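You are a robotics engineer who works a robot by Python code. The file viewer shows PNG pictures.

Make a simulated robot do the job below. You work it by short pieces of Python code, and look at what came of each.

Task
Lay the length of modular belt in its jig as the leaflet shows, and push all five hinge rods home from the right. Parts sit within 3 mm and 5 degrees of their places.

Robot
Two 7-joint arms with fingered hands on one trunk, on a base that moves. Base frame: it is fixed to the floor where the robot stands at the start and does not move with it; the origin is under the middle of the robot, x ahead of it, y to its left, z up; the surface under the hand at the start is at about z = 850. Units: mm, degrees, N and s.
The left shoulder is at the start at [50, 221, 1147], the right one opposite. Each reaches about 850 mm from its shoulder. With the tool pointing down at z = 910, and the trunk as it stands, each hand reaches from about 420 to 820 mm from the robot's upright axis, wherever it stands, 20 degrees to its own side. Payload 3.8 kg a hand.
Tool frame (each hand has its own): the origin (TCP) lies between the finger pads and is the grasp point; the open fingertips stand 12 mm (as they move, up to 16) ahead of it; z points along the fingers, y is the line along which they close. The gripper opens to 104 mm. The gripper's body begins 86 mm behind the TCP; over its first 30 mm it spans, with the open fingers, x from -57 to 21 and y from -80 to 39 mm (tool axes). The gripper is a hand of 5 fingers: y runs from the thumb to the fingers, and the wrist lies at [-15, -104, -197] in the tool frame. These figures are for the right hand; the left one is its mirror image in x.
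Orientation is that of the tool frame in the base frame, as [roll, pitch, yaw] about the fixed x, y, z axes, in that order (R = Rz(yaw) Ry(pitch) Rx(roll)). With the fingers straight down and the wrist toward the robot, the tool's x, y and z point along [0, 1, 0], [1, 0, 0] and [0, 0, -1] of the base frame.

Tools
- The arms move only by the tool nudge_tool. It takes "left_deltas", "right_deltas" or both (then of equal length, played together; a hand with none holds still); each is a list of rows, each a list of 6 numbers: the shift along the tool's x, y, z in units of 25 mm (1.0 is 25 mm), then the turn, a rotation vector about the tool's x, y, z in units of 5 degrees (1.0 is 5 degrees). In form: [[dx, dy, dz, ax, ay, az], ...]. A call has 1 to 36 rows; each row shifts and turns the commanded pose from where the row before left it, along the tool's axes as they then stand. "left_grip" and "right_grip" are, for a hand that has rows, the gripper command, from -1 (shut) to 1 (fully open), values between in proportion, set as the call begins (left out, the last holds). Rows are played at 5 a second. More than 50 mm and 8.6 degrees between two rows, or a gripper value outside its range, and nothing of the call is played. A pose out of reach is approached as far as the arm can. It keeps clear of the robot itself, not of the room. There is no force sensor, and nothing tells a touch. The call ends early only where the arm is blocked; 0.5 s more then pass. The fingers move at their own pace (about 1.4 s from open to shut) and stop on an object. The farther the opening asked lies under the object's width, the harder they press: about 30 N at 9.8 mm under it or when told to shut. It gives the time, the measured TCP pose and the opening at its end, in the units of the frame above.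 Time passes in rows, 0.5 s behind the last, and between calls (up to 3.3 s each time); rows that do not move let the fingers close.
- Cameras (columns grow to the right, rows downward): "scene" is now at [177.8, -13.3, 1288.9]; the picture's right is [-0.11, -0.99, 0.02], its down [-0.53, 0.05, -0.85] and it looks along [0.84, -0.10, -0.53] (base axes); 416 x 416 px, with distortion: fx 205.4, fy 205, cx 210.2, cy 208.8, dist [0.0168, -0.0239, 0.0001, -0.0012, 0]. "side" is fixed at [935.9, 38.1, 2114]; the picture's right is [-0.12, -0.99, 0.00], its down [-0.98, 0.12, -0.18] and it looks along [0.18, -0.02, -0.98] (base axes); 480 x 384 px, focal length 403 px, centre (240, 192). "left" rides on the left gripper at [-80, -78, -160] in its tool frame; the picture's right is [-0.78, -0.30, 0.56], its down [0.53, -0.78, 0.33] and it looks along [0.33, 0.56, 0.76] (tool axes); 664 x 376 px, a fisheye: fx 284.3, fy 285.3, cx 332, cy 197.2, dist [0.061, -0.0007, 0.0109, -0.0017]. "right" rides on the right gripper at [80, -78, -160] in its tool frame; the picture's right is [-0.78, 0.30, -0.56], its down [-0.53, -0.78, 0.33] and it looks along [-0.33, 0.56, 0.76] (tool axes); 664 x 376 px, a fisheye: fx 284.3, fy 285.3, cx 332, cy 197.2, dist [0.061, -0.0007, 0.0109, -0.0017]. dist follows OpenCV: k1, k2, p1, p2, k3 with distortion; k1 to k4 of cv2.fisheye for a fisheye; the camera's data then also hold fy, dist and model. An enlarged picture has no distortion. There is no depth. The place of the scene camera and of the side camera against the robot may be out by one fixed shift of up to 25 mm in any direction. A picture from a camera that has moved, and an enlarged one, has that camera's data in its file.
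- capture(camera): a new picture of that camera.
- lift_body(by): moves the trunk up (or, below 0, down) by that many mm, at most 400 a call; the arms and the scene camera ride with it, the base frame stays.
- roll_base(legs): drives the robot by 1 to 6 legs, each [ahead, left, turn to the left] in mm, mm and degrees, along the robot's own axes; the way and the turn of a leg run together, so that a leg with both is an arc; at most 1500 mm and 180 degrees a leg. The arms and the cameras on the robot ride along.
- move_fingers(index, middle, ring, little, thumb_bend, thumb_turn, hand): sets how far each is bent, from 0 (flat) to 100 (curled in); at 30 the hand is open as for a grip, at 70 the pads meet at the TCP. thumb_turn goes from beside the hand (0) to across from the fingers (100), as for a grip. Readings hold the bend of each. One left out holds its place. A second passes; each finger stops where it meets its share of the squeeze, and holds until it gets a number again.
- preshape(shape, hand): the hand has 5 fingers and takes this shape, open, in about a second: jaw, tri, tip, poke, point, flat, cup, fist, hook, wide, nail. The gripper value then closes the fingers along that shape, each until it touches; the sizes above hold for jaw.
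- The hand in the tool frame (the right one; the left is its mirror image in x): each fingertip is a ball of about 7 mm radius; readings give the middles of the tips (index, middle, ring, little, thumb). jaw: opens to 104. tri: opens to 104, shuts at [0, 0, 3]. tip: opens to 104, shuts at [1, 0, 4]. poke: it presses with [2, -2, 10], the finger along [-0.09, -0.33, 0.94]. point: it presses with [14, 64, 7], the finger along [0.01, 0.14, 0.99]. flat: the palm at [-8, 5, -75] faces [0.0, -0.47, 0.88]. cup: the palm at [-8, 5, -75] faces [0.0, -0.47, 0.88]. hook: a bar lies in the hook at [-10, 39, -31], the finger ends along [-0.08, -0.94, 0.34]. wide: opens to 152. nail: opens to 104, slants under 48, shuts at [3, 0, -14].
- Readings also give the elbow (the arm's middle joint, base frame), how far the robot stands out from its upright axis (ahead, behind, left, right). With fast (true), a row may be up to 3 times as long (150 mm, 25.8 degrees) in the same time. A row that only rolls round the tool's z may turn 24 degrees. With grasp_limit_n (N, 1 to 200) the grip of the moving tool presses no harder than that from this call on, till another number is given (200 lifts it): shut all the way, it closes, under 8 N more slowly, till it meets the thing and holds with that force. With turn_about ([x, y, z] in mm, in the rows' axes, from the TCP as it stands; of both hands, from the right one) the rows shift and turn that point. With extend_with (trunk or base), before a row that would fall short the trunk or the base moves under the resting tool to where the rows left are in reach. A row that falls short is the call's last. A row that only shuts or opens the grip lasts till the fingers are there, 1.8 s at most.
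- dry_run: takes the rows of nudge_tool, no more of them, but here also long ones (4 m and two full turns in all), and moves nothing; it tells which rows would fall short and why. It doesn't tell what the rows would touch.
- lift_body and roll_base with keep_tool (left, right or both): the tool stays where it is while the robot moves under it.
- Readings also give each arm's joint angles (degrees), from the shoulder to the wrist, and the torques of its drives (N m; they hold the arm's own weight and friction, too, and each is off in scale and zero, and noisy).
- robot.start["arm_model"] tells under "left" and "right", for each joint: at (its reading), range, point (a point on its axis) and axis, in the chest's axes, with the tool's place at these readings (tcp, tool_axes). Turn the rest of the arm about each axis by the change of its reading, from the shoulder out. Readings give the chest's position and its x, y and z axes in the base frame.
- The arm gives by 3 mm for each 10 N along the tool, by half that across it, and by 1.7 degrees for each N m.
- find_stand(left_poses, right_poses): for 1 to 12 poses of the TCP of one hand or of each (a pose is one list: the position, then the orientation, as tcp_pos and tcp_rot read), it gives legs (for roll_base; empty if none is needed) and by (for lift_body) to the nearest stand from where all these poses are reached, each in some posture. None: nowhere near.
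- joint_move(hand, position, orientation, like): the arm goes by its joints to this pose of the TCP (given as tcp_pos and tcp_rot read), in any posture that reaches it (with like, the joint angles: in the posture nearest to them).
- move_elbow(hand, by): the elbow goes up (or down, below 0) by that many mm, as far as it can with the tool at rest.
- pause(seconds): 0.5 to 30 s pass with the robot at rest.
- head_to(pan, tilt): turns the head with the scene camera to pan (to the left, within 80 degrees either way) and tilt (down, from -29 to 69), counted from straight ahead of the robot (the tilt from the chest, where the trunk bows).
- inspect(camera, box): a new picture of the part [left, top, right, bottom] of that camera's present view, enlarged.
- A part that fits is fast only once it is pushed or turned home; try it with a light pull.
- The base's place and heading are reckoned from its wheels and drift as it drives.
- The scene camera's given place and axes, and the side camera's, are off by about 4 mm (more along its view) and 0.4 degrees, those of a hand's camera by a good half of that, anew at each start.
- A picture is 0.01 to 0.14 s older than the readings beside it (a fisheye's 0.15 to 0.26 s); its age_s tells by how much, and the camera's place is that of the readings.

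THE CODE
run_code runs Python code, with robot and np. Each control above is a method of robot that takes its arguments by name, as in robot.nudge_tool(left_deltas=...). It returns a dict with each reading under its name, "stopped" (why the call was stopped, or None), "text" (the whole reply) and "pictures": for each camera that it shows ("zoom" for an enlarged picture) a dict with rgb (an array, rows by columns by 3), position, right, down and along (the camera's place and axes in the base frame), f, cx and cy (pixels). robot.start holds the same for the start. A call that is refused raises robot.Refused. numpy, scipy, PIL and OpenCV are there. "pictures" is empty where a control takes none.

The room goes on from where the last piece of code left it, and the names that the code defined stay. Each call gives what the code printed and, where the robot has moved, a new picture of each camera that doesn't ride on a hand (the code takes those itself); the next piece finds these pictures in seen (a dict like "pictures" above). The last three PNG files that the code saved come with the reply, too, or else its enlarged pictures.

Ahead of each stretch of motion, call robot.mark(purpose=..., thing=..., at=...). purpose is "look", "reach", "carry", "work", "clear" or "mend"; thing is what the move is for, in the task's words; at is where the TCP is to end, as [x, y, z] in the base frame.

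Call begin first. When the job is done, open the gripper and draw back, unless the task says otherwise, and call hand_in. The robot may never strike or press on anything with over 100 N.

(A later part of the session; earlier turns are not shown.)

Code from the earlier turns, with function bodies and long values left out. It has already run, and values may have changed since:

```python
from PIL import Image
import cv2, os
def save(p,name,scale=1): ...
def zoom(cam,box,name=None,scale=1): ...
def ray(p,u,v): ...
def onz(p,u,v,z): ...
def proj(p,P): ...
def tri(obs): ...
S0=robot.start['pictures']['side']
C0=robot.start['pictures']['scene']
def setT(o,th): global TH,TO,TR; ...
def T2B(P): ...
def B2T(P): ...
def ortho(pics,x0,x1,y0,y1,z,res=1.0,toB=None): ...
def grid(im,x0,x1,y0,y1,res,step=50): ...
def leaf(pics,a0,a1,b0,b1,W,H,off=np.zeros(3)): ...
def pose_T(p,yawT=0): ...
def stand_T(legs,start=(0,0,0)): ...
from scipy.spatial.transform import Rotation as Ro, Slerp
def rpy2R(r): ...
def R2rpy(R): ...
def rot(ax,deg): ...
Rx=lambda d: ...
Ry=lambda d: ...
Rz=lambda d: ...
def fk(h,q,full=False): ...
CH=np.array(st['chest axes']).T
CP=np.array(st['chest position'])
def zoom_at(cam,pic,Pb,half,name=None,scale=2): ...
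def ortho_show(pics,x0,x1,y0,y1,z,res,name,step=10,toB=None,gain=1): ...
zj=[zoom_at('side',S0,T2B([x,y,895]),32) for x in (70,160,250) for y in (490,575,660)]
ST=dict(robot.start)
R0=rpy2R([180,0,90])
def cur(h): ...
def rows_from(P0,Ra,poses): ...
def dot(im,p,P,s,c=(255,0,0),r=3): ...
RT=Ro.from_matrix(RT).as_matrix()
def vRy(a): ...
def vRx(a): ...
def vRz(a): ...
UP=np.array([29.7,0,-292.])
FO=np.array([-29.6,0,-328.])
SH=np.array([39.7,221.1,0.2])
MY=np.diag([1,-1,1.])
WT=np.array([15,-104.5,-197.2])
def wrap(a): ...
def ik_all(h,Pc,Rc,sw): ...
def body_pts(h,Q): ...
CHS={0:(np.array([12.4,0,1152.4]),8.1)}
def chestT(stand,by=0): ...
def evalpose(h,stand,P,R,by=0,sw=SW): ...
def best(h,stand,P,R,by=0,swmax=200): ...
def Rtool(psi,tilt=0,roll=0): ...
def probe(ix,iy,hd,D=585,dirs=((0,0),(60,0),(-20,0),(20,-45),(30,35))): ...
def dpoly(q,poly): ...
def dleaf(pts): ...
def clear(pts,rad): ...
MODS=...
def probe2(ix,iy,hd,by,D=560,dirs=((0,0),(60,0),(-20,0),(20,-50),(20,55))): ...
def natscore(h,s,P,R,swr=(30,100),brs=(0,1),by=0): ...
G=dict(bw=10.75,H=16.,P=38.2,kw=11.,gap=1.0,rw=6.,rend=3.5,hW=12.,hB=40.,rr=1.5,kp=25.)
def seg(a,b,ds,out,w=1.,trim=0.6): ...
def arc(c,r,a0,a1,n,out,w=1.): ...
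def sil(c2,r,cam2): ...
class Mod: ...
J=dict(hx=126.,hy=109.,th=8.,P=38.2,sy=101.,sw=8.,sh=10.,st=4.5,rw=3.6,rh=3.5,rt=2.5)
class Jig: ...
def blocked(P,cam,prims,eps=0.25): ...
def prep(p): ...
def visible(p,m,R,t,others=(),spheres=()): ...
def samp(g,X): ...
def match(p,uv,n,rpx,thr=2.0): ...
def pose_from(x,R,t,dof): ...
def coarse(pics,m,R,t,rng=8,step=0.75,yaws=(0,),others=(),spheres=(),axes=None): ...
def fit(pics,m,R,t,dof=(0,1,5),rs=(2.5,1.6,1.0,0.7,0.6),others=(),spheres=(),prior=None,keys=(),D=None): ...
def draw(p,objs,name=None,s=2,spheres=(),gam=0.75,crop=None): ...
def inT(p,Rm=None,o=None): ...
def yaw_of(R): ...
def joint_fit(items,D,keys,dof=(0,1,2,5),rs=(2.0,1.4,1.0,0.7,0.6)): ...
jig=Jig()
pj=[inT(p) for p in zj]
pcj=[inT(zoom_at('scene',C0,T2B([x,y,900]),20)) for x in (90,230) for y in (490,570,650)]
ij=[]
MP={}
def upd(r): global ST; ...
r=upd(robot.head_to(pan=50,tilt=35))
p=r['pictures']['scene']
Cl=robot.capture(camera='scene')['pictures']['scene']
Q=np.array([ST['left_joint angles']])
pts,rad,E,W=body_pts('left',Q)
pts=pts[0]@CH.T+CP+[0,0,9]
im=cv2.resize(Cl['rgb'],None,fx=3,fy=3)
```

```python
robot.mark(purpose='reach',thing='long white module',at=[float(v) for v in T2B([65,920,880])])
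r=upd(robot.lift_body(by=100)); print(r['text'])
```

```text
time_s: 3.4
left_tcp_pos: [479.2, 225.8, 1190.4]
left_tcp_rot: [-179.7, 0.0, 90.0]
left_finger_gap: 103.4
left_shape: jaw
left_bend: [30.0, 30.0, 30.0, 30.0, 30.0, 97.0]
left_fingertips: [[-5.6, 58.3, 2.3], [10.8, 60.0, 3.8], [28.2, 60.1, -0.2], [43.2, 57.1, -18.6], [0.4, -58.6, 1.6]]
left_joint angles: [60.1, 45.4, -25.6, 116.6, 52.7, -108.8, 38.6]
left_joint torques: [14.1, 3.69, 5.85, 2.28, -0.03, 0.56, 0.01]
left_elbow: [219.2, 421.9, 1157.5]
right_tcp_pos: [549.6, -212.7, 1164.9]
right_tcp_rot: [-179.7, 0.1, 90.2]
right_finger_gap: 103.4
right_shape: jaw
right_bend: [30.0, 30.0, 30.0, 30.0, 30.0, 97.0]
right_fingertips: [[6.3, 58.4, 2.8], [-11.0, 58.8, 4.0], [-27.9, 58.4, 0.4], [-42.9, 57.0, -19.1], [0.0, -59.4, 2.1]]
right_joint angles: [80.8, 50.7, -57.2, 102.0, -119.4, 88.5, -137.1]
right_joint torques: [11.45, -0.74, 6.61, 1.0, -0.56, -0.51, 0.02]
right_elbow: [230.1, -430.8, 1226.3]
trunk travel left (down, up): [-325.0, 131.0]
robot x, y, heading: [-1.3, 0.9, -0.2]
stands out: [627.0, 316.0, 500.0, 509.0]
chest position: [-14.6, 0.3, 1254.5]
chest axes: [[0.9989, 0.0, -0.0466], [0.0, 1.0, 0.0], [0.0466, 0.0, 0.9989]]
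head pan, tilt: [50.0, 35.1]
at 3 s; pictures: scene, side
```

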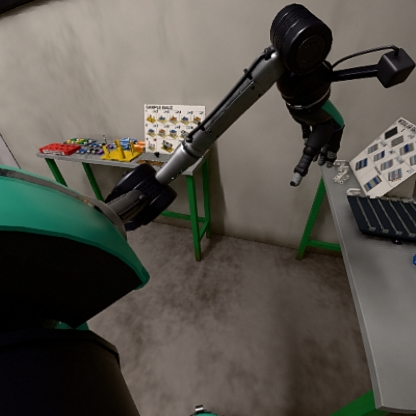

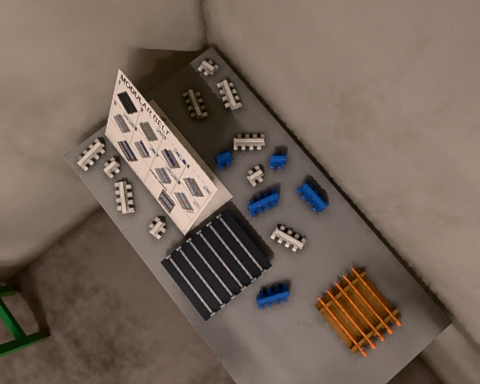

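```python
CHS[100]=(np.array([-13.5,0,1254.5]),2.67)
def body_pts(h,Q):
    Rs=vRy(-Q[:,0])@vRx(Q[:,1])@vRz(Q[:,2]); Re=Rs@vRy(-Q[:,3]); R5=Re@vRz(Q[:,4]); R7=R5@vRy(-Q[:,5])@vRz(Q[:,6])@RT
    E=SH+Rs@UP; W=E+Re@FO; P=W-R7@WT; pts=[];rad=[]; sg=1 if h=='left' else -1
    for t in (0.3,0.5,0.7,0.85): pts.append(SH+Rs@np.array([0,0,-292*t])); rad.append(55)
    pts.append(E); rad.append(72)
    for k,o in ((280,0),(245,0),(210,4),(180,12),(150,20)): pts.append(W+R5@np.array([0,sg*o,k])); rad.append(40)
    for k,o in ((120,28),(90,36),(60,44),(30,50),(0,55)): pts.append(W+R5@np.array([0,sg*o,k])); rad.append(39)
    for o in (0,28): pts.append(W+R5@np.array([0,sg*o,0])); rad.append(38)
    for k in (30,60,85): pts.append(W+R7@(k*np.array([0,.602,.799]))); rad.append(42)
    for p,r in (((-82,-82,-166),26),((-45,-78,-160),14),((15,-20,-100),42),((0,10,-75),28),((35,10,-75),26),((0,-38,-65),22)): pts.append(P+R7@np.array(p,float)); rad.append(r)
    pts=np.stack(pts,1)
    if h=='right': pts=pts@MY; E=E@MY; W=W@MY
    return pts,np.array(rad,float),E,W
def show(h,s,P,R,sws=(40,60,80,100,120,140),by=100,brs=(0,1)):
    e=evalpose(h,s,P,R,by,np.array(sws,float))
    if e is None: print('   out of reach'); return
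    for i in range(len(e['sw'])):
        if e['br'][i] in brs: print('   sw',e['sw'][i],'br',e['br'][i],e['Q'][i].round(0),'jm %.0f leaf %.0f wall %.0f self %.0f'%(e['jm'][i],e['dl'][i],e['dw'][i],e['ds'][i]),e['E'][i].round(0))
for n,P,R,s in [('WL5',[65,920,872],Rtool(-29),(-430,680,55)),('WL6',[64,1098,872],Rtool(100),(-400,680,55)),('row1R',[69,526,912],Rtool(0),(-480,520,55)),('row1L',[69,626,912],Rtool(0),(-480,600,55)),
   ('BS1 -102',[386,821,890],Rtool(-102),(-200,780,55)),('BS1 78 roll',[386,821,890],Rtool(78,0,-15),(-200,620,55)),('WL3',[428,1024,872],Rtool(162),(-200,830,55)),('WL4',[535,980,872],Rtool(-18),(-200,780,55)),('WS2',[540,1100,872],Rtool(14),(-200,830,55))]:
    print(n,s); show('right',s,P,R,sws=(60,90,120))
```

```text
WL5 (-430, 680, 55)
   sw 60.0 br 0 [  43.   37.  -55.   93.   21. -113.  121.] jm 2 leaf 70 wall 183 self 172 [  -7.  629. 1075.]
   sw 60.0 br 1 [  43.   37.  -55.   93. -159.  113.  -59.] jm 2 leaf 70 wall 183 self 172 [  -7.  629. 1075.]
   sw 90.0 br 0 [  72.   43.  -93.   93.   49. -102.  138.] jm 13 leaf 70 wall 183 self 209 [  37.  652. 1169.]
   sw 90.0 br 1 [  72.   43.  -93.   93. -131.  102.  -42.] jm 13 leaf 70 wall 183 self 209 [  37.  652. 1169.]
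   sw 120.0 br 0 [  99.   34. -130.   93.   71.  -84.  148.] jm 17 leaf 70 wall 183 self 200 [  32.  700. 1263.]
   sw 120.0 br 1 [  99.   34. -130.   93. -109.   84.  -32.] jm 17 leaf 70 wall 183 self 200 [  32.  700. 1263.]
WL6 (-400, 680, 55)
   sw 60.0 br 0 [ 53.  30. -54.  67.  69. -53. -24.] jm 53 leaf 52 wall 100 self 166 [  24.  678. 1099.]
   sw 60.0 br 1 [  53.   30.  -54.   67. -111.   53.  156.] jm 16 leaf 46 wall 100 self 166 [  24.  678. 1099.]
   sw 90.0 br 0 [ 73.  36. -90.  67.  92. -38. -20.] jm 57 leaf 52 wall 100 self 194 [  54.  686. 1168.]
   sw 90.0 br 1 [ 73.  36. -90.  67. -88.  38. 160.] jm 12 leaf 46 wall 100 self 194 [  54.  686. 1168.]
   sw 120.0 br 0 [  93.   31. -125.   67.  126.  -23.  -30.] jm 22 leaf 52 wall 100 self 192 [  52.  717. 1236.]
   sw 120.0 br 1 [  93.   31. -125.   67.  -54.   23.  150.] jm 22 leaf 46 wall 100 self 192 [  52.  717. 1236.]
row1R (-480, 520, 55)
   sw 60.0 br 0 [-36.  46.  25. 133.  16. -85.  71.] jm 11 leaf 185 wall 518 self 175 [-161.  207. 1086.]
   sw 60.0 br 1 [ -36.   46.   25.  133. -164.   85. -109.] jm 0 leaf 185 wall 518 self 219 [-161.  207. 1086.]
   sw 90.0 br 0 [-67.  71.  43. 133.  27. -75.  95.] jm -1 leaf 185 wall 518 self 177 [ -89.  201. 1205.]
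   sw 90.0 br 1 [ -67.   71.   43.  133. -153.   75.  -85.] jm -1 leaf 185 wall 518 self 221 [ -89.  201. 1205.]
   sw 120.0 br 0 [-170.   72.  134.  133.   33.  -62.  119.] jm -104 leaf 185 wall 518 self 185 [ -44.  261. 1323.]
   sw 120.0 br 1 [-170.   72.  134.  133. -147.   62.  -61.] jm -104 leaf 185 wall 518 self 221 [ -44.  261. 1323.]
row1L (-480, 600, 55)
   sw 60.0 br 0 [-31.  49.  19. 132.  16. -87.  74.] jm 12 leaf 111 wall 506 self 175 [-142.  301. 1084.]
   sw 60.0 br 1 [ -31.   49.   19.  132. -164.   87. -106.] jm 0 leaf 111 wall 506 self 221 [-142.  301. 1084.]
   sw 90.0 br 0 [-59.  75.  36. 132.  28. -77.  98.] jm 7 leaf 111 wall 506 self 177 [ -72.  298. 1204.]
   sw 90.0 br 1 [ -59.   75.   36.  132. -152.   77.  -82.] jm 7 leaf 111 wall 506 self 221 [ -72.  298. 1204.]
   sw 120.0 br 0 [176.  73. 149. 132.  36. -63. 121.] jm -6 leaf 111 wall 506 self 184 [ -33.  360. 1322.]
   sw 120.0 br 1 [ 176.   73.  149.  132. -144.   63.  -59.] jm -6 leaf 111 wall 506 self 221 [ -33.  360. 1322.]
BS1 -102 (-200, 780, 55)
   sw 60.0 br 0 [  28.   52.  -26.   85.   47. -128.  165.] jm -13 leaf -18 wall 116 self 221 [ 239.  635. 1092.]
   sw 60.0 br 1 [  28.   52.  -26.   85. -133.  128.  -15.] jm -13 leaf -18 wall 116 self 221 [ 239.  635. 1092.]
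   sw 90.0 br 0 [  60.   66.  -74.   85.   75. -111.  176.] jm -4 leaf -1 wall 116 self 256 [ 277.  632. 1181.]
   sw 90.0 br 1 [  60.   66.  -74.   85. -105.  111.   -4.] jm 4 leaf 4 wall 116 self 256 [ 277.  632. 1181.]
   sw 120.0 br 0 [ 105.   60. -137.   85.   99.  -92.  177.] jm -5 leaf 3 wall 116 self 250 [ 289.  672. 1268.]
   sw 120.0 br 1 [ 105.   60. -137.   85.  -81.   92.   -3.] jm 10 leaf 49 wall 116 self 250 [ 289.  672. 1268.]
BS1 78 roll (-200, 620, 55)
   sw 60.0 br 0 [  8.  54. -12. 104.  43. -56.  -7.] jm 40 leaf -33 wall 197 self 231 [ 212.  418. 1079.]
   sw 60.0 br 1 [   8.   54.  -12.  104. -137.   56.  173.] jm -1 leaf -20 wall 197 self 231 [ 212.  418. 1079.]
   sw 90.0 br 0 [ 41.  75. -60. 104.  49. -40.  14.] jm 40 leaf -25 wall 197 self 261 [ 265.  419. 1183.]
   sw 90.0 br 1 [  41.   75.  -60.  104. -131.   40. -166.] jm 6 leaf -20 wall 197 self 274 [ 265.  419. 1183.]
   sw 120.0 br 0 [ 118.   66. -151.  104.   43.  -23.   44.] jm -4 leaf -20 wall 197 self 263 [ 284.  470. 1286.]
   sw 120.0 br 1 [ 118.   66. -151.  104. -137.   23. -136.] jm -4 leaf -20 wall 197 self 263 [ 284.  470. 1286.]
WL3 (-200, 830, 55)
   out of reach
WL4 (-200, 780, 55)
   sw 60.0 br 0 [ 50.  41. -43.  58.  19. -79.  83.] jm 36 leaf -45 wall 52 self 195 [ 247.  728. 1111.]
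   sw 60.0 br 1 [  50.   41.  -43.   58. -161.   79.  -97.] jm 3 leaf -45 wall 52 self 195 [ 247.  728. 1111.]
   sw 90.0 br 0 [ 69.  48. -83.  58.  43. -72.  95.] jm 43 leaf -27 wall 52 self 219 [ 272.  727. 1169.]
   sw 90.0 br 1 [  69.   48.  -83.   58. -137.   72.  -85.] jm 27 leaf -27 wall 52 self 219 [ 272.  727. 1169.]
   sw 120.0 br 0 [  90.   44. -124.   58.   67.  -61.  103.] jm 23 leaf 23 wall 52 self 219 [ 278.  753. 1227.]
   sw 120.0 br 1 [  90.   44. -124.   58. -113.   61.  -77.] jm 23 leaf 28 wall 52 self 219 [ 278.  753. 1227.]
WS2 (-200, 830, 55)
   sw 60.0 br 0 [ 55.  38. -46.  50.  28. -59.  53.] jm 48 leaf -40 wall 41 self 190 [ 246.  800. 1119.]
   sw 60.0 br 1 [  55.   38.  -46.   50. -152.   59. -127.] jm 12 leaf -40 wall 41 self 190 [ 246.  800. 1119.]
   sw 90.0 br 0 [ 71.  43. -83.  50.  49. -51.  64.] jm 48 leaf -26 wall 41 self 210 [ 267.  800. 1168.]
   sw 90.0 br 1 [  71.   43.  -83.   50. -131.   51. -116.] jm 33 leaf -26 wall 41 self 210 [ 267.  800. 1168.]
   sw 120.0 br 0 [  88.   40. -122.   50.   71.  -41.   72.] jm 25 leaf 20 wall 41 self 211 [ 271.  821. 1217.]
   sw 120.0 br 1 [  88.   40. -122.   50. -109.   41. -108.] jm 25 leaf 20 wall 41 self 211 [ 271.  821. 1217.]
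at 3 s; pictures: none, as the robot has not moved
```

```python
def dleaf(pts):
    x,y,z=pts[...,0],pts[...,1],pts[...,2]; q=np.stack([x,z],-1)
    d1=np.hypot(dpoly(q,[(132,845),(287,1119),(295,1115),(141,845)]),np.maximum(0,np.maximum(706-y,y-1134)))
    d2=np.hypot(dpoly(q,[(140,845),(236,1012),(328,845)]),np.maximum(0,np.minimum(np.abs(y-790),np.abs(y-1050))-15))
    return np.minimum(d1,d2)
def sc1(s,P,R,sws,br=0):
    e=evalpose('right',s,P,R,100,np.array(sws,float))
    if e is None: return -99,None
    reach=(e['Q'][:,3]-25)*1.5
    sc=np.minimum.reduce([e['jm']*2.5,e['dl'],e['dw']+10,e['dt']+40,e['ds'],reach]); sc=np.where(e['br']==br,sc,-99); i=sc.argmax()
    return sc[i],(int(e['sw'][i]),e['Q'][i].round(0))
TASK=[(n,[*MP[n][0][:2],872 if n[0]=='W' else 890],Rtool(ps,0,ro),sws) for n,ps,ro,sws in [('WL5',-29,0,(70,90)),('WL6',100,0,(70,)),('WS3',102,0,(70,)),('WS4',94,0,(70,)),('BL1',67,0,(70,)),('BS2',49,0,(70,)),('WL1',22,0,(70,)),('WL2',52,0,(70,90)),('BL2',76,0,(70,)),('BL3',3,0,(70,)),('WS1',84,0,(70,)),('BS1',78,15,(70,90,110)),('BS1',78,25,(70,90,110)),('WL3',162,0,(110,125)),('WL4',-18,0,(110,125)),('WS2',14,0,(110,125))]]
TASK+=[('row1',[69,576,912],Rtool(0),(70,)),('row3',[145,576,912],Rtool(0),(70,)),('row6',[260,576,912],Rtool(0),(70,))]
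for hd in (45,60,75):
    print('HEADING',hd)
    for n,P,R,sws in TASK:
        b=[(sc1((x,y,hd),P,R,sws),x,y) for x in (-195,-250,-310,-370,-430,-490) for y in range(300,861,70) if np.hypot(x+706,min(0,y-805))>390]
        b.sort(key=lambda t:-t[0][0]); print(' ',n,round(b[0][0][0]),b[0][1:],b[0][0][1],'n>30:',sum(t[0][0]>30 for t in b))
```

```text
HEADING 45
  WL5 40 (-370, 580) (90, array([ 76.,   5., -97.,  58.,  52., -99., 132.])) n>30: 2
  WL6 55 (-250, 650) (70, array([ 64.,  12., -79.,  68.,  62., -47.,   0.])) n>30: 6
  WS3 33 (-250, 300) (70, array([ 67.,   4., -78.,  52.,  72., -45., -15.])) n>30: 24
  WS4 30 (-310, 580) (70, array([ 65.,  14., -75.,  59.,  68., -46.,  -7.])) n>30: 12
  BL1 93 (-370, 300) (70, array([ 14.,  62., -20.,  97.,  67., -51.,  -9.])) n>30: 25
  BS2 61 (-195, 580) (70, array([ 44.,  55., -44.,  72.,  62., -48.,   4.])) n>30: 11
  WL1 75 (-370, 510) (70, array([ 22.,  61., -22.,  75.,  48., -49.,  27.])) n>30: 31
  WL2 43 (-195, 580) (70, array([ 56.,  41., -58.,  61.,  58., -46.,  10.])) n>30: 3
  BL2 93 (-250, 650) (70, array([ -5.,  63.,   5.,  88.,  88., -57., -43.])) n>30: 24
  BL3 72 (-195, 440) (70, array([ 47.,  52., -49.,  77.,  31., -68.,  66.])) n>30: 19
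  WS1 73 (-195, 790) (70, array([-18.,  60.,  18.,  87.,  94., -63., -60.])) n>30: 13
  BS1 29 (-250, 860) (110, array([  78.,   82., -104.,   73.,  143.,  -52.,  -65.])) n>30: 0
  BS1 55 (-195, 790) (70, array([ 12.,  62., -12.,  79., 106., -69., -40.])) n>30: 8
  WL3 -99 (-195, 300) None n>30: 0
  WL4 24 (-195, 860) (125, array([  95.,   40., -131.,   63.,   68.,  -57.,  104.])) n>30: 0
  WS2 15 (-195, 860) (125, array([  88.,   26., -127.,   41.,   80.,  -38.,   66.])) n>30: 0
  row1 64 (-490, 300) (70, array([ 62.,  32., -69.,  82.,  27., -90.,  91.])) n>30: 8
  row3 82 (-490, 440) (70, array([ 45.,  53., -51.,  95.,  27., -82.,  80.])) n>30: 14
  row6 63 (-370, 300) (70, array([ 65.,  30., -68.,  67.,  28., -81.,  82.])) n>30: 25
HEADING 60
  WL5 40 (-370, 510) (90, array([ 76.,  13., -94.,  53.,  54., -99., 133.])) n>30: 2
  WL6 55 (-250, 580) (70, array([ 63.,  19., -74.,  64.,  61., -46.,   3.])) n>30: 6
  WS3 33 (-370, 300) (70, array([ 63.,  28., -66.,  54.,  81., -47., -27.])) n>30: 24
  WS4 30 (-310, 510) (70, array([ 64.,  23., -70.,  57.,  66., -45.,  -3.])) n>30: 11
  BL1 93 (-430, 300) (70, array([-22.,  61.,  23.,  92.,  75., -51., -20.])) n>30: 13
  BS2 61 (-195, 440) (70, array([ 43.,  56., -41.,  68.,  56., -48.,  16.])) n>30: 18
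  WL1 75 (-370, 370) (70, array([ 12.,  62., -12.,  77.,  40., -53.,  41.])) n>30: 25
  WL2 49 (-195, 510) (90, array([ 63.,  58., -77.,  67.,  65., -38.,  26.])) n>30: 8
  BL2 93 (-195, 370) (70, array([ 22.,  61., -26.,  91.,  65., -50.,  -4.])) n>30: 26
  BL3 72 (-195, 370) (70, array([ 29.,  60., -30.,  82.,  29., -71.,  71.])) n>30: 23
  WS1 73 (-195, 650) (70, array([-30.,  56.,  29.,  95.,  87., -56., -45.])) n>30: 20
  BS1 29 (-195, 720) (90, array([-43.,  72.,  28.,  96., 110., -46., -34.])) n>30: 0
  BS1 55 (-195, 720) (90, array([-31.,  73.,  17.,  87., 122., -53., -40.])) n>30: 10
  WL3 23 (-195, 860) (125, array([  86.,   53., -125.,   42.,  151.,  -83., -130.])) n>30: 0
  WL4 35 (-195, 860) (110, array([  87.,   71., -115.,   80.,   52.,  -65.,  107.])) n>30: 2
  WS2 31 (-195, 860) (125, array([  98.,   54., -134.,   66.,   65.,  -39.,   83.])) n>30: 1
  row1 56 (-490, 440) (70, array([ -5.,  64.,  -8., 122.,  23., -92.,  90.])) n>30: 6
  row3 78 (-490, 440) (70, array([  1.,  64.,  -7., 108.,  26., -84.,  81.])) n>30: 10
  row6 63 (-370, 510) (70, array([-27.,  60.,  21., 116.,  26., -80.,  76.])) n>30: 19
HEADING 75
  WL5 39 (-430, 510) (90, array([  72.,   42.,  -88.,   70.,   53., -100.,  135.])) n>30: 3
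  WL6 55 (-370, 580) (70, array([ 52.,  45., -56.,  69.,  70., -47., -11.])) n>30: 8
  WS3 33 (-430, 300) (70, array([ 49.,  51., -48.,  63.,  83., -49., -31.])) n>30: 23
  WS4 30 (-310, 440) (70, array([ 62.,  32., -64.,  54.,  66., -44.,  -2.])) n>30: 11
  BL1 59 (-490, 300) (70, array([-43.,  52.,  51.,  82.,  85., -53., -35.])) n>30: 4
  BS2 61 (-195, 370) (70, array([ 21.,  64., -17.,  70.,  53., -49.,  20.])) n>30: 18
  WL1 75 (-370, 300) (70, array([-16.,  61.,  18.,  80.,  38., -55.,  45.])) n>30: 17
  WL2 54 (-195, 440) (90, array([ 47.,  69., -60.,  68.,  62., -39.,  31.])) n>30: 8
  BL2 93 (-195, 370) (70, array([-28.,  59.,  25., 102.,  65., -50.,  -5.])) n>30: 19
  BL3 72 (-195, 300) (70, array([  4.,  64.,  -3.,  83.,  29., -73.,  74.])) n>30: 18
  WS1 73 (-195, 510) (70, array([-34.,  55.,  34.,  94.,  80., -52., -32.])) n>30: 19
  BS1 29 (-195, 720) (70, array([-51.,  41.,  53., 101.,  95., -62., -36.])) n>30: 0
  BS1 55 (-250, 650) (70, array([-29.,  58.,  36.,  74., 107., -67., -39.])) n>30: 13
  WL3 30 (-195, 790) (125, array([  86.,   68., -125.,   47.,  152.,  -80., -128.])) n>30: 0
  WL4 43 (-195, 790) (110, array([  81.,   84., -109.,   82.,   52.,  -67.,  110.])) n>30: 2
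  WS2 44 (-195, 860) (110, array([  77.,   85., -104.,   81.,   50.,  -46.,   83.])) n>30: 3
  row1 53 (-490, 370) (70, array([-26.,  61.,  16., 122.,  23., -94.,  94.])) n>30: 5
  row3 73 (-490, 370) (70, array([-23.,  61.,  20., 109.,  26., -86.,  84.])) n>30: 8
  row6 63 (-370, 300) (70, array([  5.,  64.,  -8.,  99.,  27., -88.,  88.])) n>30: 15
at 3 s; pictures: none, as the robot has not moved
```

```python
RBT=TR.T.copy(); tBT=-TR.T@TO
def toT(P): return np.array(P,float)@RBT.T+tBT
def toB(P): return (np.array(P,float)-tBT)@RBT
def tcpT(h='right'): P,R=cur(h); return toT(P),RBT@R
def standT():
    x,y,hd=ST['robot x, y, heading']; p=toT([x,y,0]); return (p[0],p[1],hd+yaw_of(RBT))
def mark(purpose,thing,PT): robot.mark(purpose=purpose,thing=thing,at=[round(float(v),1) for v in toB(PT)])
def chestB(): return np.array(ST['chest position']),np.array(ST['chest axes']).T
qL=np.array([-15,9,0,40,0,-25,0.]); P,R=fk('left',qL); cp,cr=chestB(); PL=cr@P+cp; RL=cr@R; print(PL,R2rpy(RL))
pts,rad,E,W=body_pts('left',qL[None]); pts=pts[0]@cr.T+cp
for s in ((-195,860,58),(-195,860,70),(-490,440,58),(-370,510,58),(-300,620,58)):
    q=pts@Rz(s[2]).T+[s[0],s[1],0]; print(s,'wall',(1240-q[:,1]-rad).min().round(),'bench',(np.linalg.norm(np.stack([np.maximum(0,q[:,0]+706),np.maximum(0,805-q[:,1]),np.maximum(0,q[:,2]-860)],1),axis=1)-rad).min().round())
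S1=(-370,510,58); PT=np.array([65,920,1000.]); e=evalpose('right',S1,PT,Rtool(-29),100,np.array([80.])); print(e['Q'][0],e['dl'][0])
Prel=Rz(-58)@(PT-[S1[0],S1[1],0]); Rrel=Rz(-58)@Rtool(-29); print(Prel,R2rpy(Rrel))
show('right',S1,PT,Rtool(-29),sws=(70,80,90,100),brs=(0,))
```

```text
[ 19.03 329.32 439.45] [-140.14   -8.58   87.25]
(-195, 860, 58) wall 92.0 bench 199.0
(-195, 860, 70) wall 154.0 bench 153.0
(-490, 440, 58) wall 512.0 bench 77.0
(-370, 510, 58) wall 442.0 bench 39.0
(-300, 620, 58) wall 332.0 bench 94.0
[  81.65   14.69  -81.17   62.2    49.13 -114.79  127.17] 135.94868729015477
[ 578.21 -151.63 1000.  ] [180.   0.   3.]
   sw 70.0 br 0 [  76.   13.  -71.   62.   39. -118.  123.] jm -3 leaf 136 wall 183 self 152 [  15.  632. 1180.]
   sw 80.0 br 0 [  82.   15.  -81.   62.   49. -115.  127.] jm 0 leaf 136 wall 183 self 157 [  21.  633. 1202.]
   sw 90.0 br 0 [  87.   15.  -91.   62.   59. -111.  130.] jm 4 leaf 136 wall 183 self 160 [  24.  635. 1225.]
   sw 100.0 br 0 [  93.   15. -101.   62.   69. -106.  133.] jm 9 leaf 136 wall 183 self 159 [  23.  637. 1248.]
at 3 s; pictures: none, as the robot has not moved
```

```python
qL=np.array([-12,5,0,38,0,-25,0.]); P,R=fk('left',qL); PL=cr@P+cp; RL=cr@R; print(PL,R2rpy(RL))
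robot.mark(purpose='clear',thing='idle left arm, away from the wall',at=[float(v) for v in PL.round(1)])
r=upd(robot.joint_move(hand='left',position=PL.tolist(),orientation=R2rpy(RL).tolist(),like=qL.tolist()))
print({k:r[k] for k in ('time_s','left_tcp_pos','left_joint angles','left_elbow','stands out')})
S1=(-380,530,58); PT=np.array([60,912,990.]); RTl=Rtool(-8)
e=evalpose('right',S1,PT,RTl,100,np.array([90.])); q=e['Q'][0]; print(q,e['dl'][0])
Prel=Rz(-58)@(PT-[S1[0],S1[1],0]); Rrel=Rz(-58)@RTl
mark('reach','long white module',[65,920,875])
r=upd(robot.joint_move(hand='right',position=Prel.tolist(),orientation=R2rpy(Rrel).tolist(),like=q.tolist()))
print({k:r[k] for k in ('time_s','right_tcp_pos','right_tcp_rot','right_joint angles','right_elbow','stands out','chest position')})
```

```text
[ 41.66 275.47 432.36] [-141.29   -4.84   88.73]
Traceback (most recent call last):
  File "code31", line 4, in <module>
    r=upd(robot.joint_move(hand='left',position=PL.tolist(),orientation=R2rpy(RL).tolist(),like=qL.tolist()))
          ~~~~~~~~~~~~~~~~^^^^^^^^^^^^^^^^^^^^^^^^^^^^^^^^^^^^^^^^^^^^^^^^^^^^^^^^^^^^^^^^^^^^^^^^^^^^^^^^^^
Refused: it found no way there; nothing moved
at 3 s; pictures: scene, side
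```

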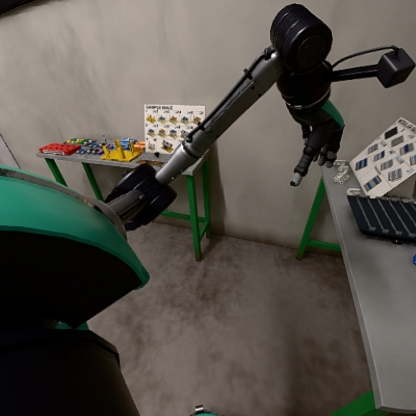

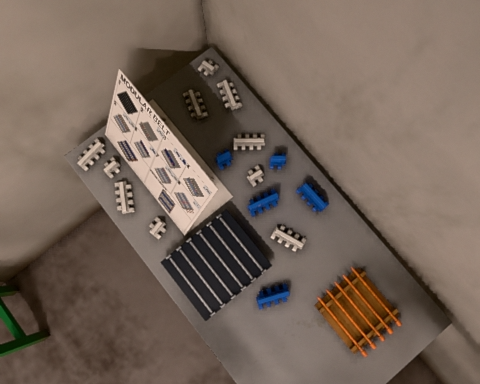

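```python
from scipy.ndimage import uniform_filter1d
def smooth_path(W,v=30.,w=7.,blend=25.,acc=3,minrows=2):
    "W: list of (P,R), first is the present pose. Returns poses per row with rounded corners and eased ends."
    Ps=np.array([p for p,_ in W],float); Rs=Ro.from_matrix([r for _,r in W])
    d=np.maximum(np.linalg.norm(np.diff(Ps,axis=0),axis=1)/v,np.degrees((Rs[:-1].inv()*Rs[1:]).magnitude())/w)+1e-6
    s=np.r_[0,np.cumsum(d)]; N=600; u=np.linspace(0,s[-1],N)
    P=np.stack([np.interp(u,s,Ps[:,i]) for i in range(3)],1); q=Slerp(s,Rs)(u).as_quat()
    for i in range(1,N):
        if q[i]@q[i-1]<0: q[i]*=-1
    X=np.c_[P,q]; k=int(min(N//2-1,blend/v/s[-1]*N))
    if k>0 and len(W)>2:
        Xp=np.r_[2*X[0]-X[k:0:-1],X,2*X[-1]-X[-2:-k-2:-1]]; X=uniform_filter1d(Xp,2*k+1,axis=0)[k:-k]
    T=s[-1]; n=max(minrows,int(np.ceil(T+acc*min(1,np.sqrt(T/acc))-0.3)))
    a=min(acc,n/2); t=(np.arange(n)+.5); vel=np.minimum(1,np.minimum(t,n-t)/a); f=np.cumsum(vel)/vel.sum()
    Y=np.stack([np.interp(f*T,u,X[:,i]) for i in range(7)],1); out=[(y[:3],Ro.from_quat(y[3:]).as_matrix()) for y in Y]
    out[-1]=(Ps[-1],W[-1][1]); return out
q0=np.array(ST['left_joint angles']); P0,Ra=cur('left')
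for qL in ([-12,5,0,38,0,-25,0],[-12,10,0,38,0,-25,0],[-20,10,0,60,0,-45,0],[-15,14,-10,55,10,-40,10]):
    qL=np.array(qL,float); W=[(P0,Ra)]
    for f in np.linspace(0,1,6)[1:]:
        P,R=fk('left',q0+(qL-q0)*f); W.append((cr@P+cp,cr@R))
    ps=smooth_path(W,v=42,w=7.5); r=robot.dry_run(left_deltas=rows_from(P0,Ra,ps)); print(qL,len(ps),W[-1][0],r['text'].split('\n')[0])
```

```text
[-12.   5.   0.  38.   0. -25.   0.] 29 [ 41.66 275.47 432.36] every row is in reach
[-12.  10.   0.  38.   0. -25.   0.] 29 [ 43.61 344.09 439.82] every row is in reach
[-20.  10.   0.  60.   0. -45.   0.] 26 [ 54.35 328.86 487.01] every row is in reach
[-15.  14. -10.  55.  10. -40.  10.] 26 [ 89.21 296.12 472.77] every row is in reach
at 3 s; pictures: scene, side
```

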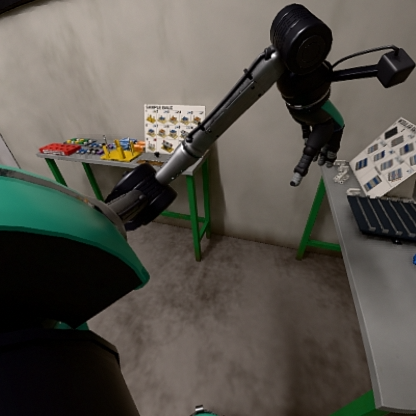

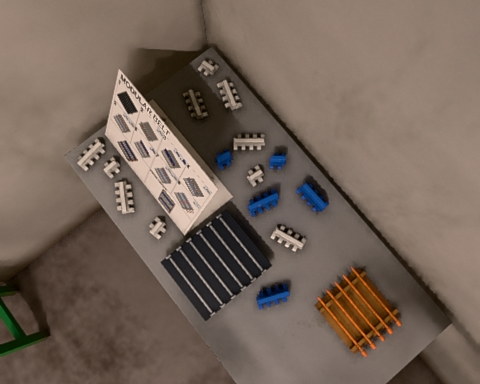

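```python
qL=np.array([-18,6.5,0,54,0,-38,0.]); W=[(P0,Ra)]
for f in np.linspace(0,1,6)[1:]:
    P,R=fk('left',q0+(qL-q0)*f); W.append((cr@P+cp,cr@R))
rows=rows_from(P0,Ra,smooth_path(W,v=42,w=7.5)); print(W[-1][0],robot.dry_run(left_deltas=rows)['text'].split('\n')[0])
robot.mark(purpose='clear',thing='idle left arm, away from the wall',at=[float(v) for v in W[-1][0].round(1)])
r=upd(robot.nudge_tool(left_deltas=rows,left_grip=-0.5))
print({k:r[k] for k in ('time_s','left_tcp_pos','left_joint angles','left_elbow','stands out','left_finger_gap','left_fingertips','chest position')}, r['pictures'].keys())
S1=(-380,530,58); PT=np.array([60,912,990.]); RTl=Rtool(-8)
e=evalpose('right',S1,PT,RTl,100,np.array([90.])); q=e['Q'][0]; print(q,e['dl'][0])
Prel=Rz(-58)@(PT-[S1[0],S1[1],0]); Rrel=Rz(-58)@RTl
mark('reach','long white module',[65,920,875])
r=upd(robot.joint_move(hand='right',position=Prel.tolist(),orientation=R2rpy(Rrel).tolist(),like=q.tolist()))
print({k:r[k] for k in ('time_s','right_tcp_pos','right_tcp_rot','right_joint angles','right_elbow','stands out','chest position')})
```

```text
[ 53.55 289.21 464.92] every row is in reach
{'time_s': 9.3, 'left_tcp_pos': [57.3, 288.8, 464.8], 'left_joint angles': [-6.2, 29.5, -52.0, 54.2, 18.9, -34.0, 37.8], 'left_elbow': [0.9, 344.9, 989.2], 'stands out': [626.0, 316.0, 419.0, 509.0], 'left_finger_gap': 25.8, 'left_fingertips': [[-6.0, 19.3, 5.0], [11.3, 19.7, 4.1], [27.5, 20.1, 0.7], [42.9, 23.4, -12.6], [-0.7, -21.1, 2.8]], 'chest position': [-16.2, 0.0, 1253.2]} dict_keys([])
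[  85.98   28.79  -91.6    84.55   52.88 -104.12  119.57] 134.37029967365586
{'time_s': 15.5, 'right_tcp_pos': [558.7, -169.5, 989.6], 'right_tcp_rot': [180.0, -0.1, 23.9], 'right_joint angles': [82.9, 28.4, -87.4, 83.8, 49.4, -105.7, 117.8], 'right_elbow': [294.0, -332.6, 1207.2], 'stands out': [597.0, 316.0, 419.0, 402.0], 'chest position': [-16.2, -0.2, 1255.0]}
at 15 s; pictures: scene, side
```

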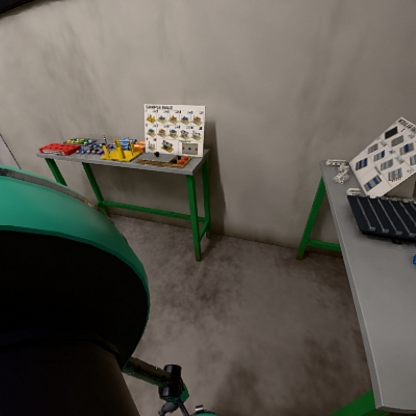

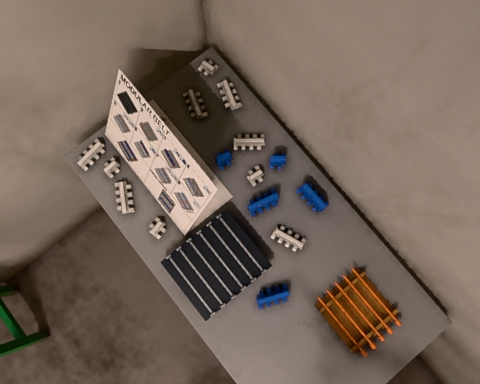

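```python
def drive(*pts,**kw):
    x,y,h=standT(); legs=[]
    for p in pts:
        d=Rz(-h)@[p[0]-x,p[1]-y,0]; t=(p[2]-h) if len(p)>2 else 0.
        if abs(t)<1.5: t=0.
        legs.append([float(d[0]),float(d[1]),float(t)]); x,y,h=p[0],p[1],h+t
    r=upd(robot.roll_base(legs=legs,**kw)); print('drive',np.round(legs,0).tolist(),'->',np.round(standT(),1),'t',r['time_s']); return r
def brief(h='right'):
    P,R=tcpT(h); print('t',ST['time_s'],'tcpT',P.round(1),'ypr',Ro.from_matrix(R@R0.T).as_euler('ZYX',degrees=True).round(1),'gap',ST[h+'_finger_gap'],'q',ST[h+'_joint angles'],'elbT',toT(ST[h+'_elbow']).round(0))
drive((-385,-80),(-380,530)); brief()
upd(robot.head_to(pan=-30,tilt=45))
r=upd(robot.preshape(shape='tri',hand='right')); print(r['right_fingertips'],r['right_bend'])
save(robot.capture(camera='right')['pictures']['right'],'a.png',2)
```

```text
drive [[101.0, 225.0, 0.0], [519.0, 321.0, 0.0]] -> [-385.3  539.4   57.5] t 21.6
t 21.6 tcpT [ 58.8 921.  989.6] ypr [-8.4 -0.1  0.2] gap 103.8 q [82.9, 28.5, -87.4, 83.9, 49.3, -105.6, 117.7] elbT [  55.  609. 1210.]
[[9.2, 58.0, 3.5], [-9.3, 58.2, 3.7], [-26.5, -7.4, -49.7], [-37.0, -9.1, -56.0], [0.0, -59.4, 2.1]] [31.0, 30.0, 92.0, 92.0, 30.0, 97.0]
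at 24 s; pictures: scene, side, a.png
```

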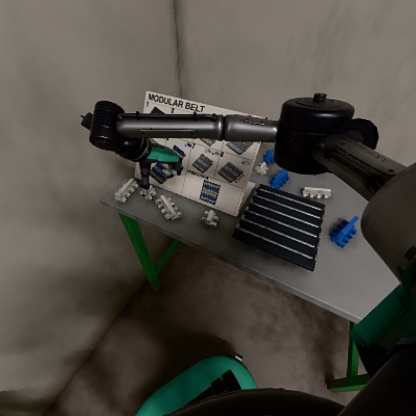

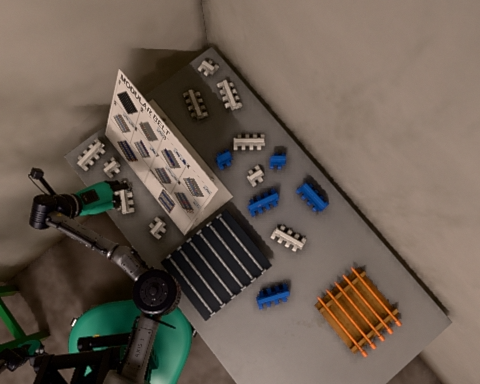

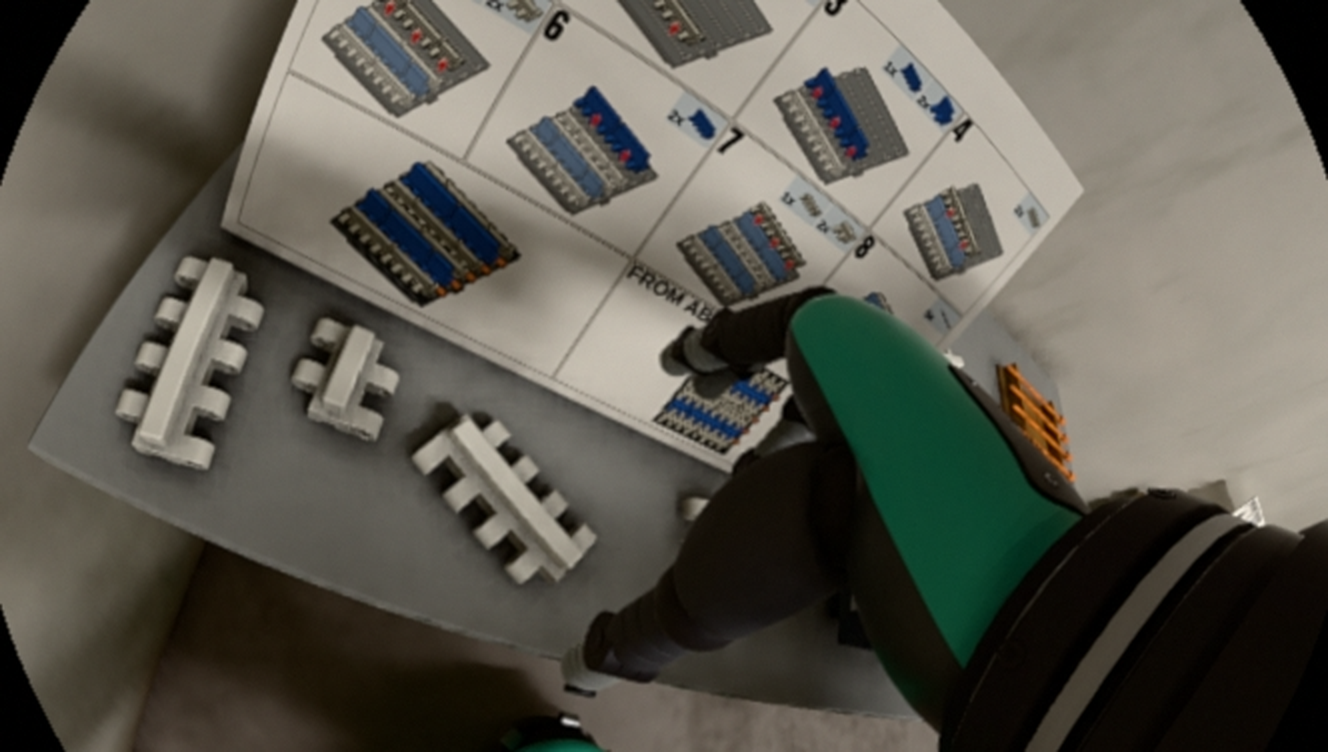

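```python
def picT(p):
    q={k:v for k,v in p.items() if k!='g'}; q['position']=toT(p['position'])
    for k in ('right','down','along'): q[k]=RBT@np.array(p[k],float)
    q['B']={k:np.array(p[k],float) for k in ('position','right','down','along')}; q['tcp']=cur('right'); return q
def cap(cam='right'): return picT(robot.capture(camera=cam)['pictures'][cam])
def hz(full,PT,half,cam='right'):
    uv=proj(full,PT)[0]; h,w=full['rgb'].shape[:2]; d=np.linalg.norm(np.array(PT)-full['position'])
    hh=max(h/12,half*full['f']/d); hw=hh*w/h
    u=np.clip(uv[0],hw,w-hw); v=np.clip(uv[1],hh,h-hh)
    return picT(zoom(cam,[float(round(x)) for x in (u-hw,v-hh,u+hw,v+hh)]))
F=cap(); OBS0=[]
for n in ('WL5','WS4','WL6'):
    t,ps_=MP[n]; t=np.array([t[0],t[1],850.]); m=Mod(n[:2])
    R,t1=coarse([F],m,Rz(ps_),t,rng=30,step=1.5,yaws=(-2,0,2)); p=hz(F,t1+[0,0,12],62 if n[1]=='L' else 45)
    R,t1=coarse([p],m,R,t1,rng=5,step=0.7); R,t1,info=fit([p],m,R,t1,dof=(0,1,2,5),rs=(4,3,2,1.4,1,0.7,0.6))
    print(n,t1,t1-t,round(yaw_of(R)-ps_,2),info,p['f'],p['rgb'].shape); OBS0.append([[p],m,R,t1,(),()]); draw(p,[(m,R,t1)],'abc'[len(OBS0)-1]+'.png')
```

```text
WL5 [ 79.24 933.14 852.41] [13.89 13.49  2.41] -0.46 {'n': 414, 'used': 409, 'med': 0.109, 'inl': 0.9} 815.7 (664, 664, 3)
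WS4 [ 105.3  1036.46  852.31] [14.66 13.55  2.31] -0.52 {'n': 240, 'used': 240, 'med': 0.111, 'inl': 0.89} 958.9 (664, 664, 3)
WL6 [  79.63 1112.16  852.01] [15.25 13.76  2.01] -0.46 {'n': 442, 'used': 426, 'med': 0.26, 'inl': 0.61} 473.2 (664, 664, 3)
at 24 s; pictures: a.png, b.png, c.png
```

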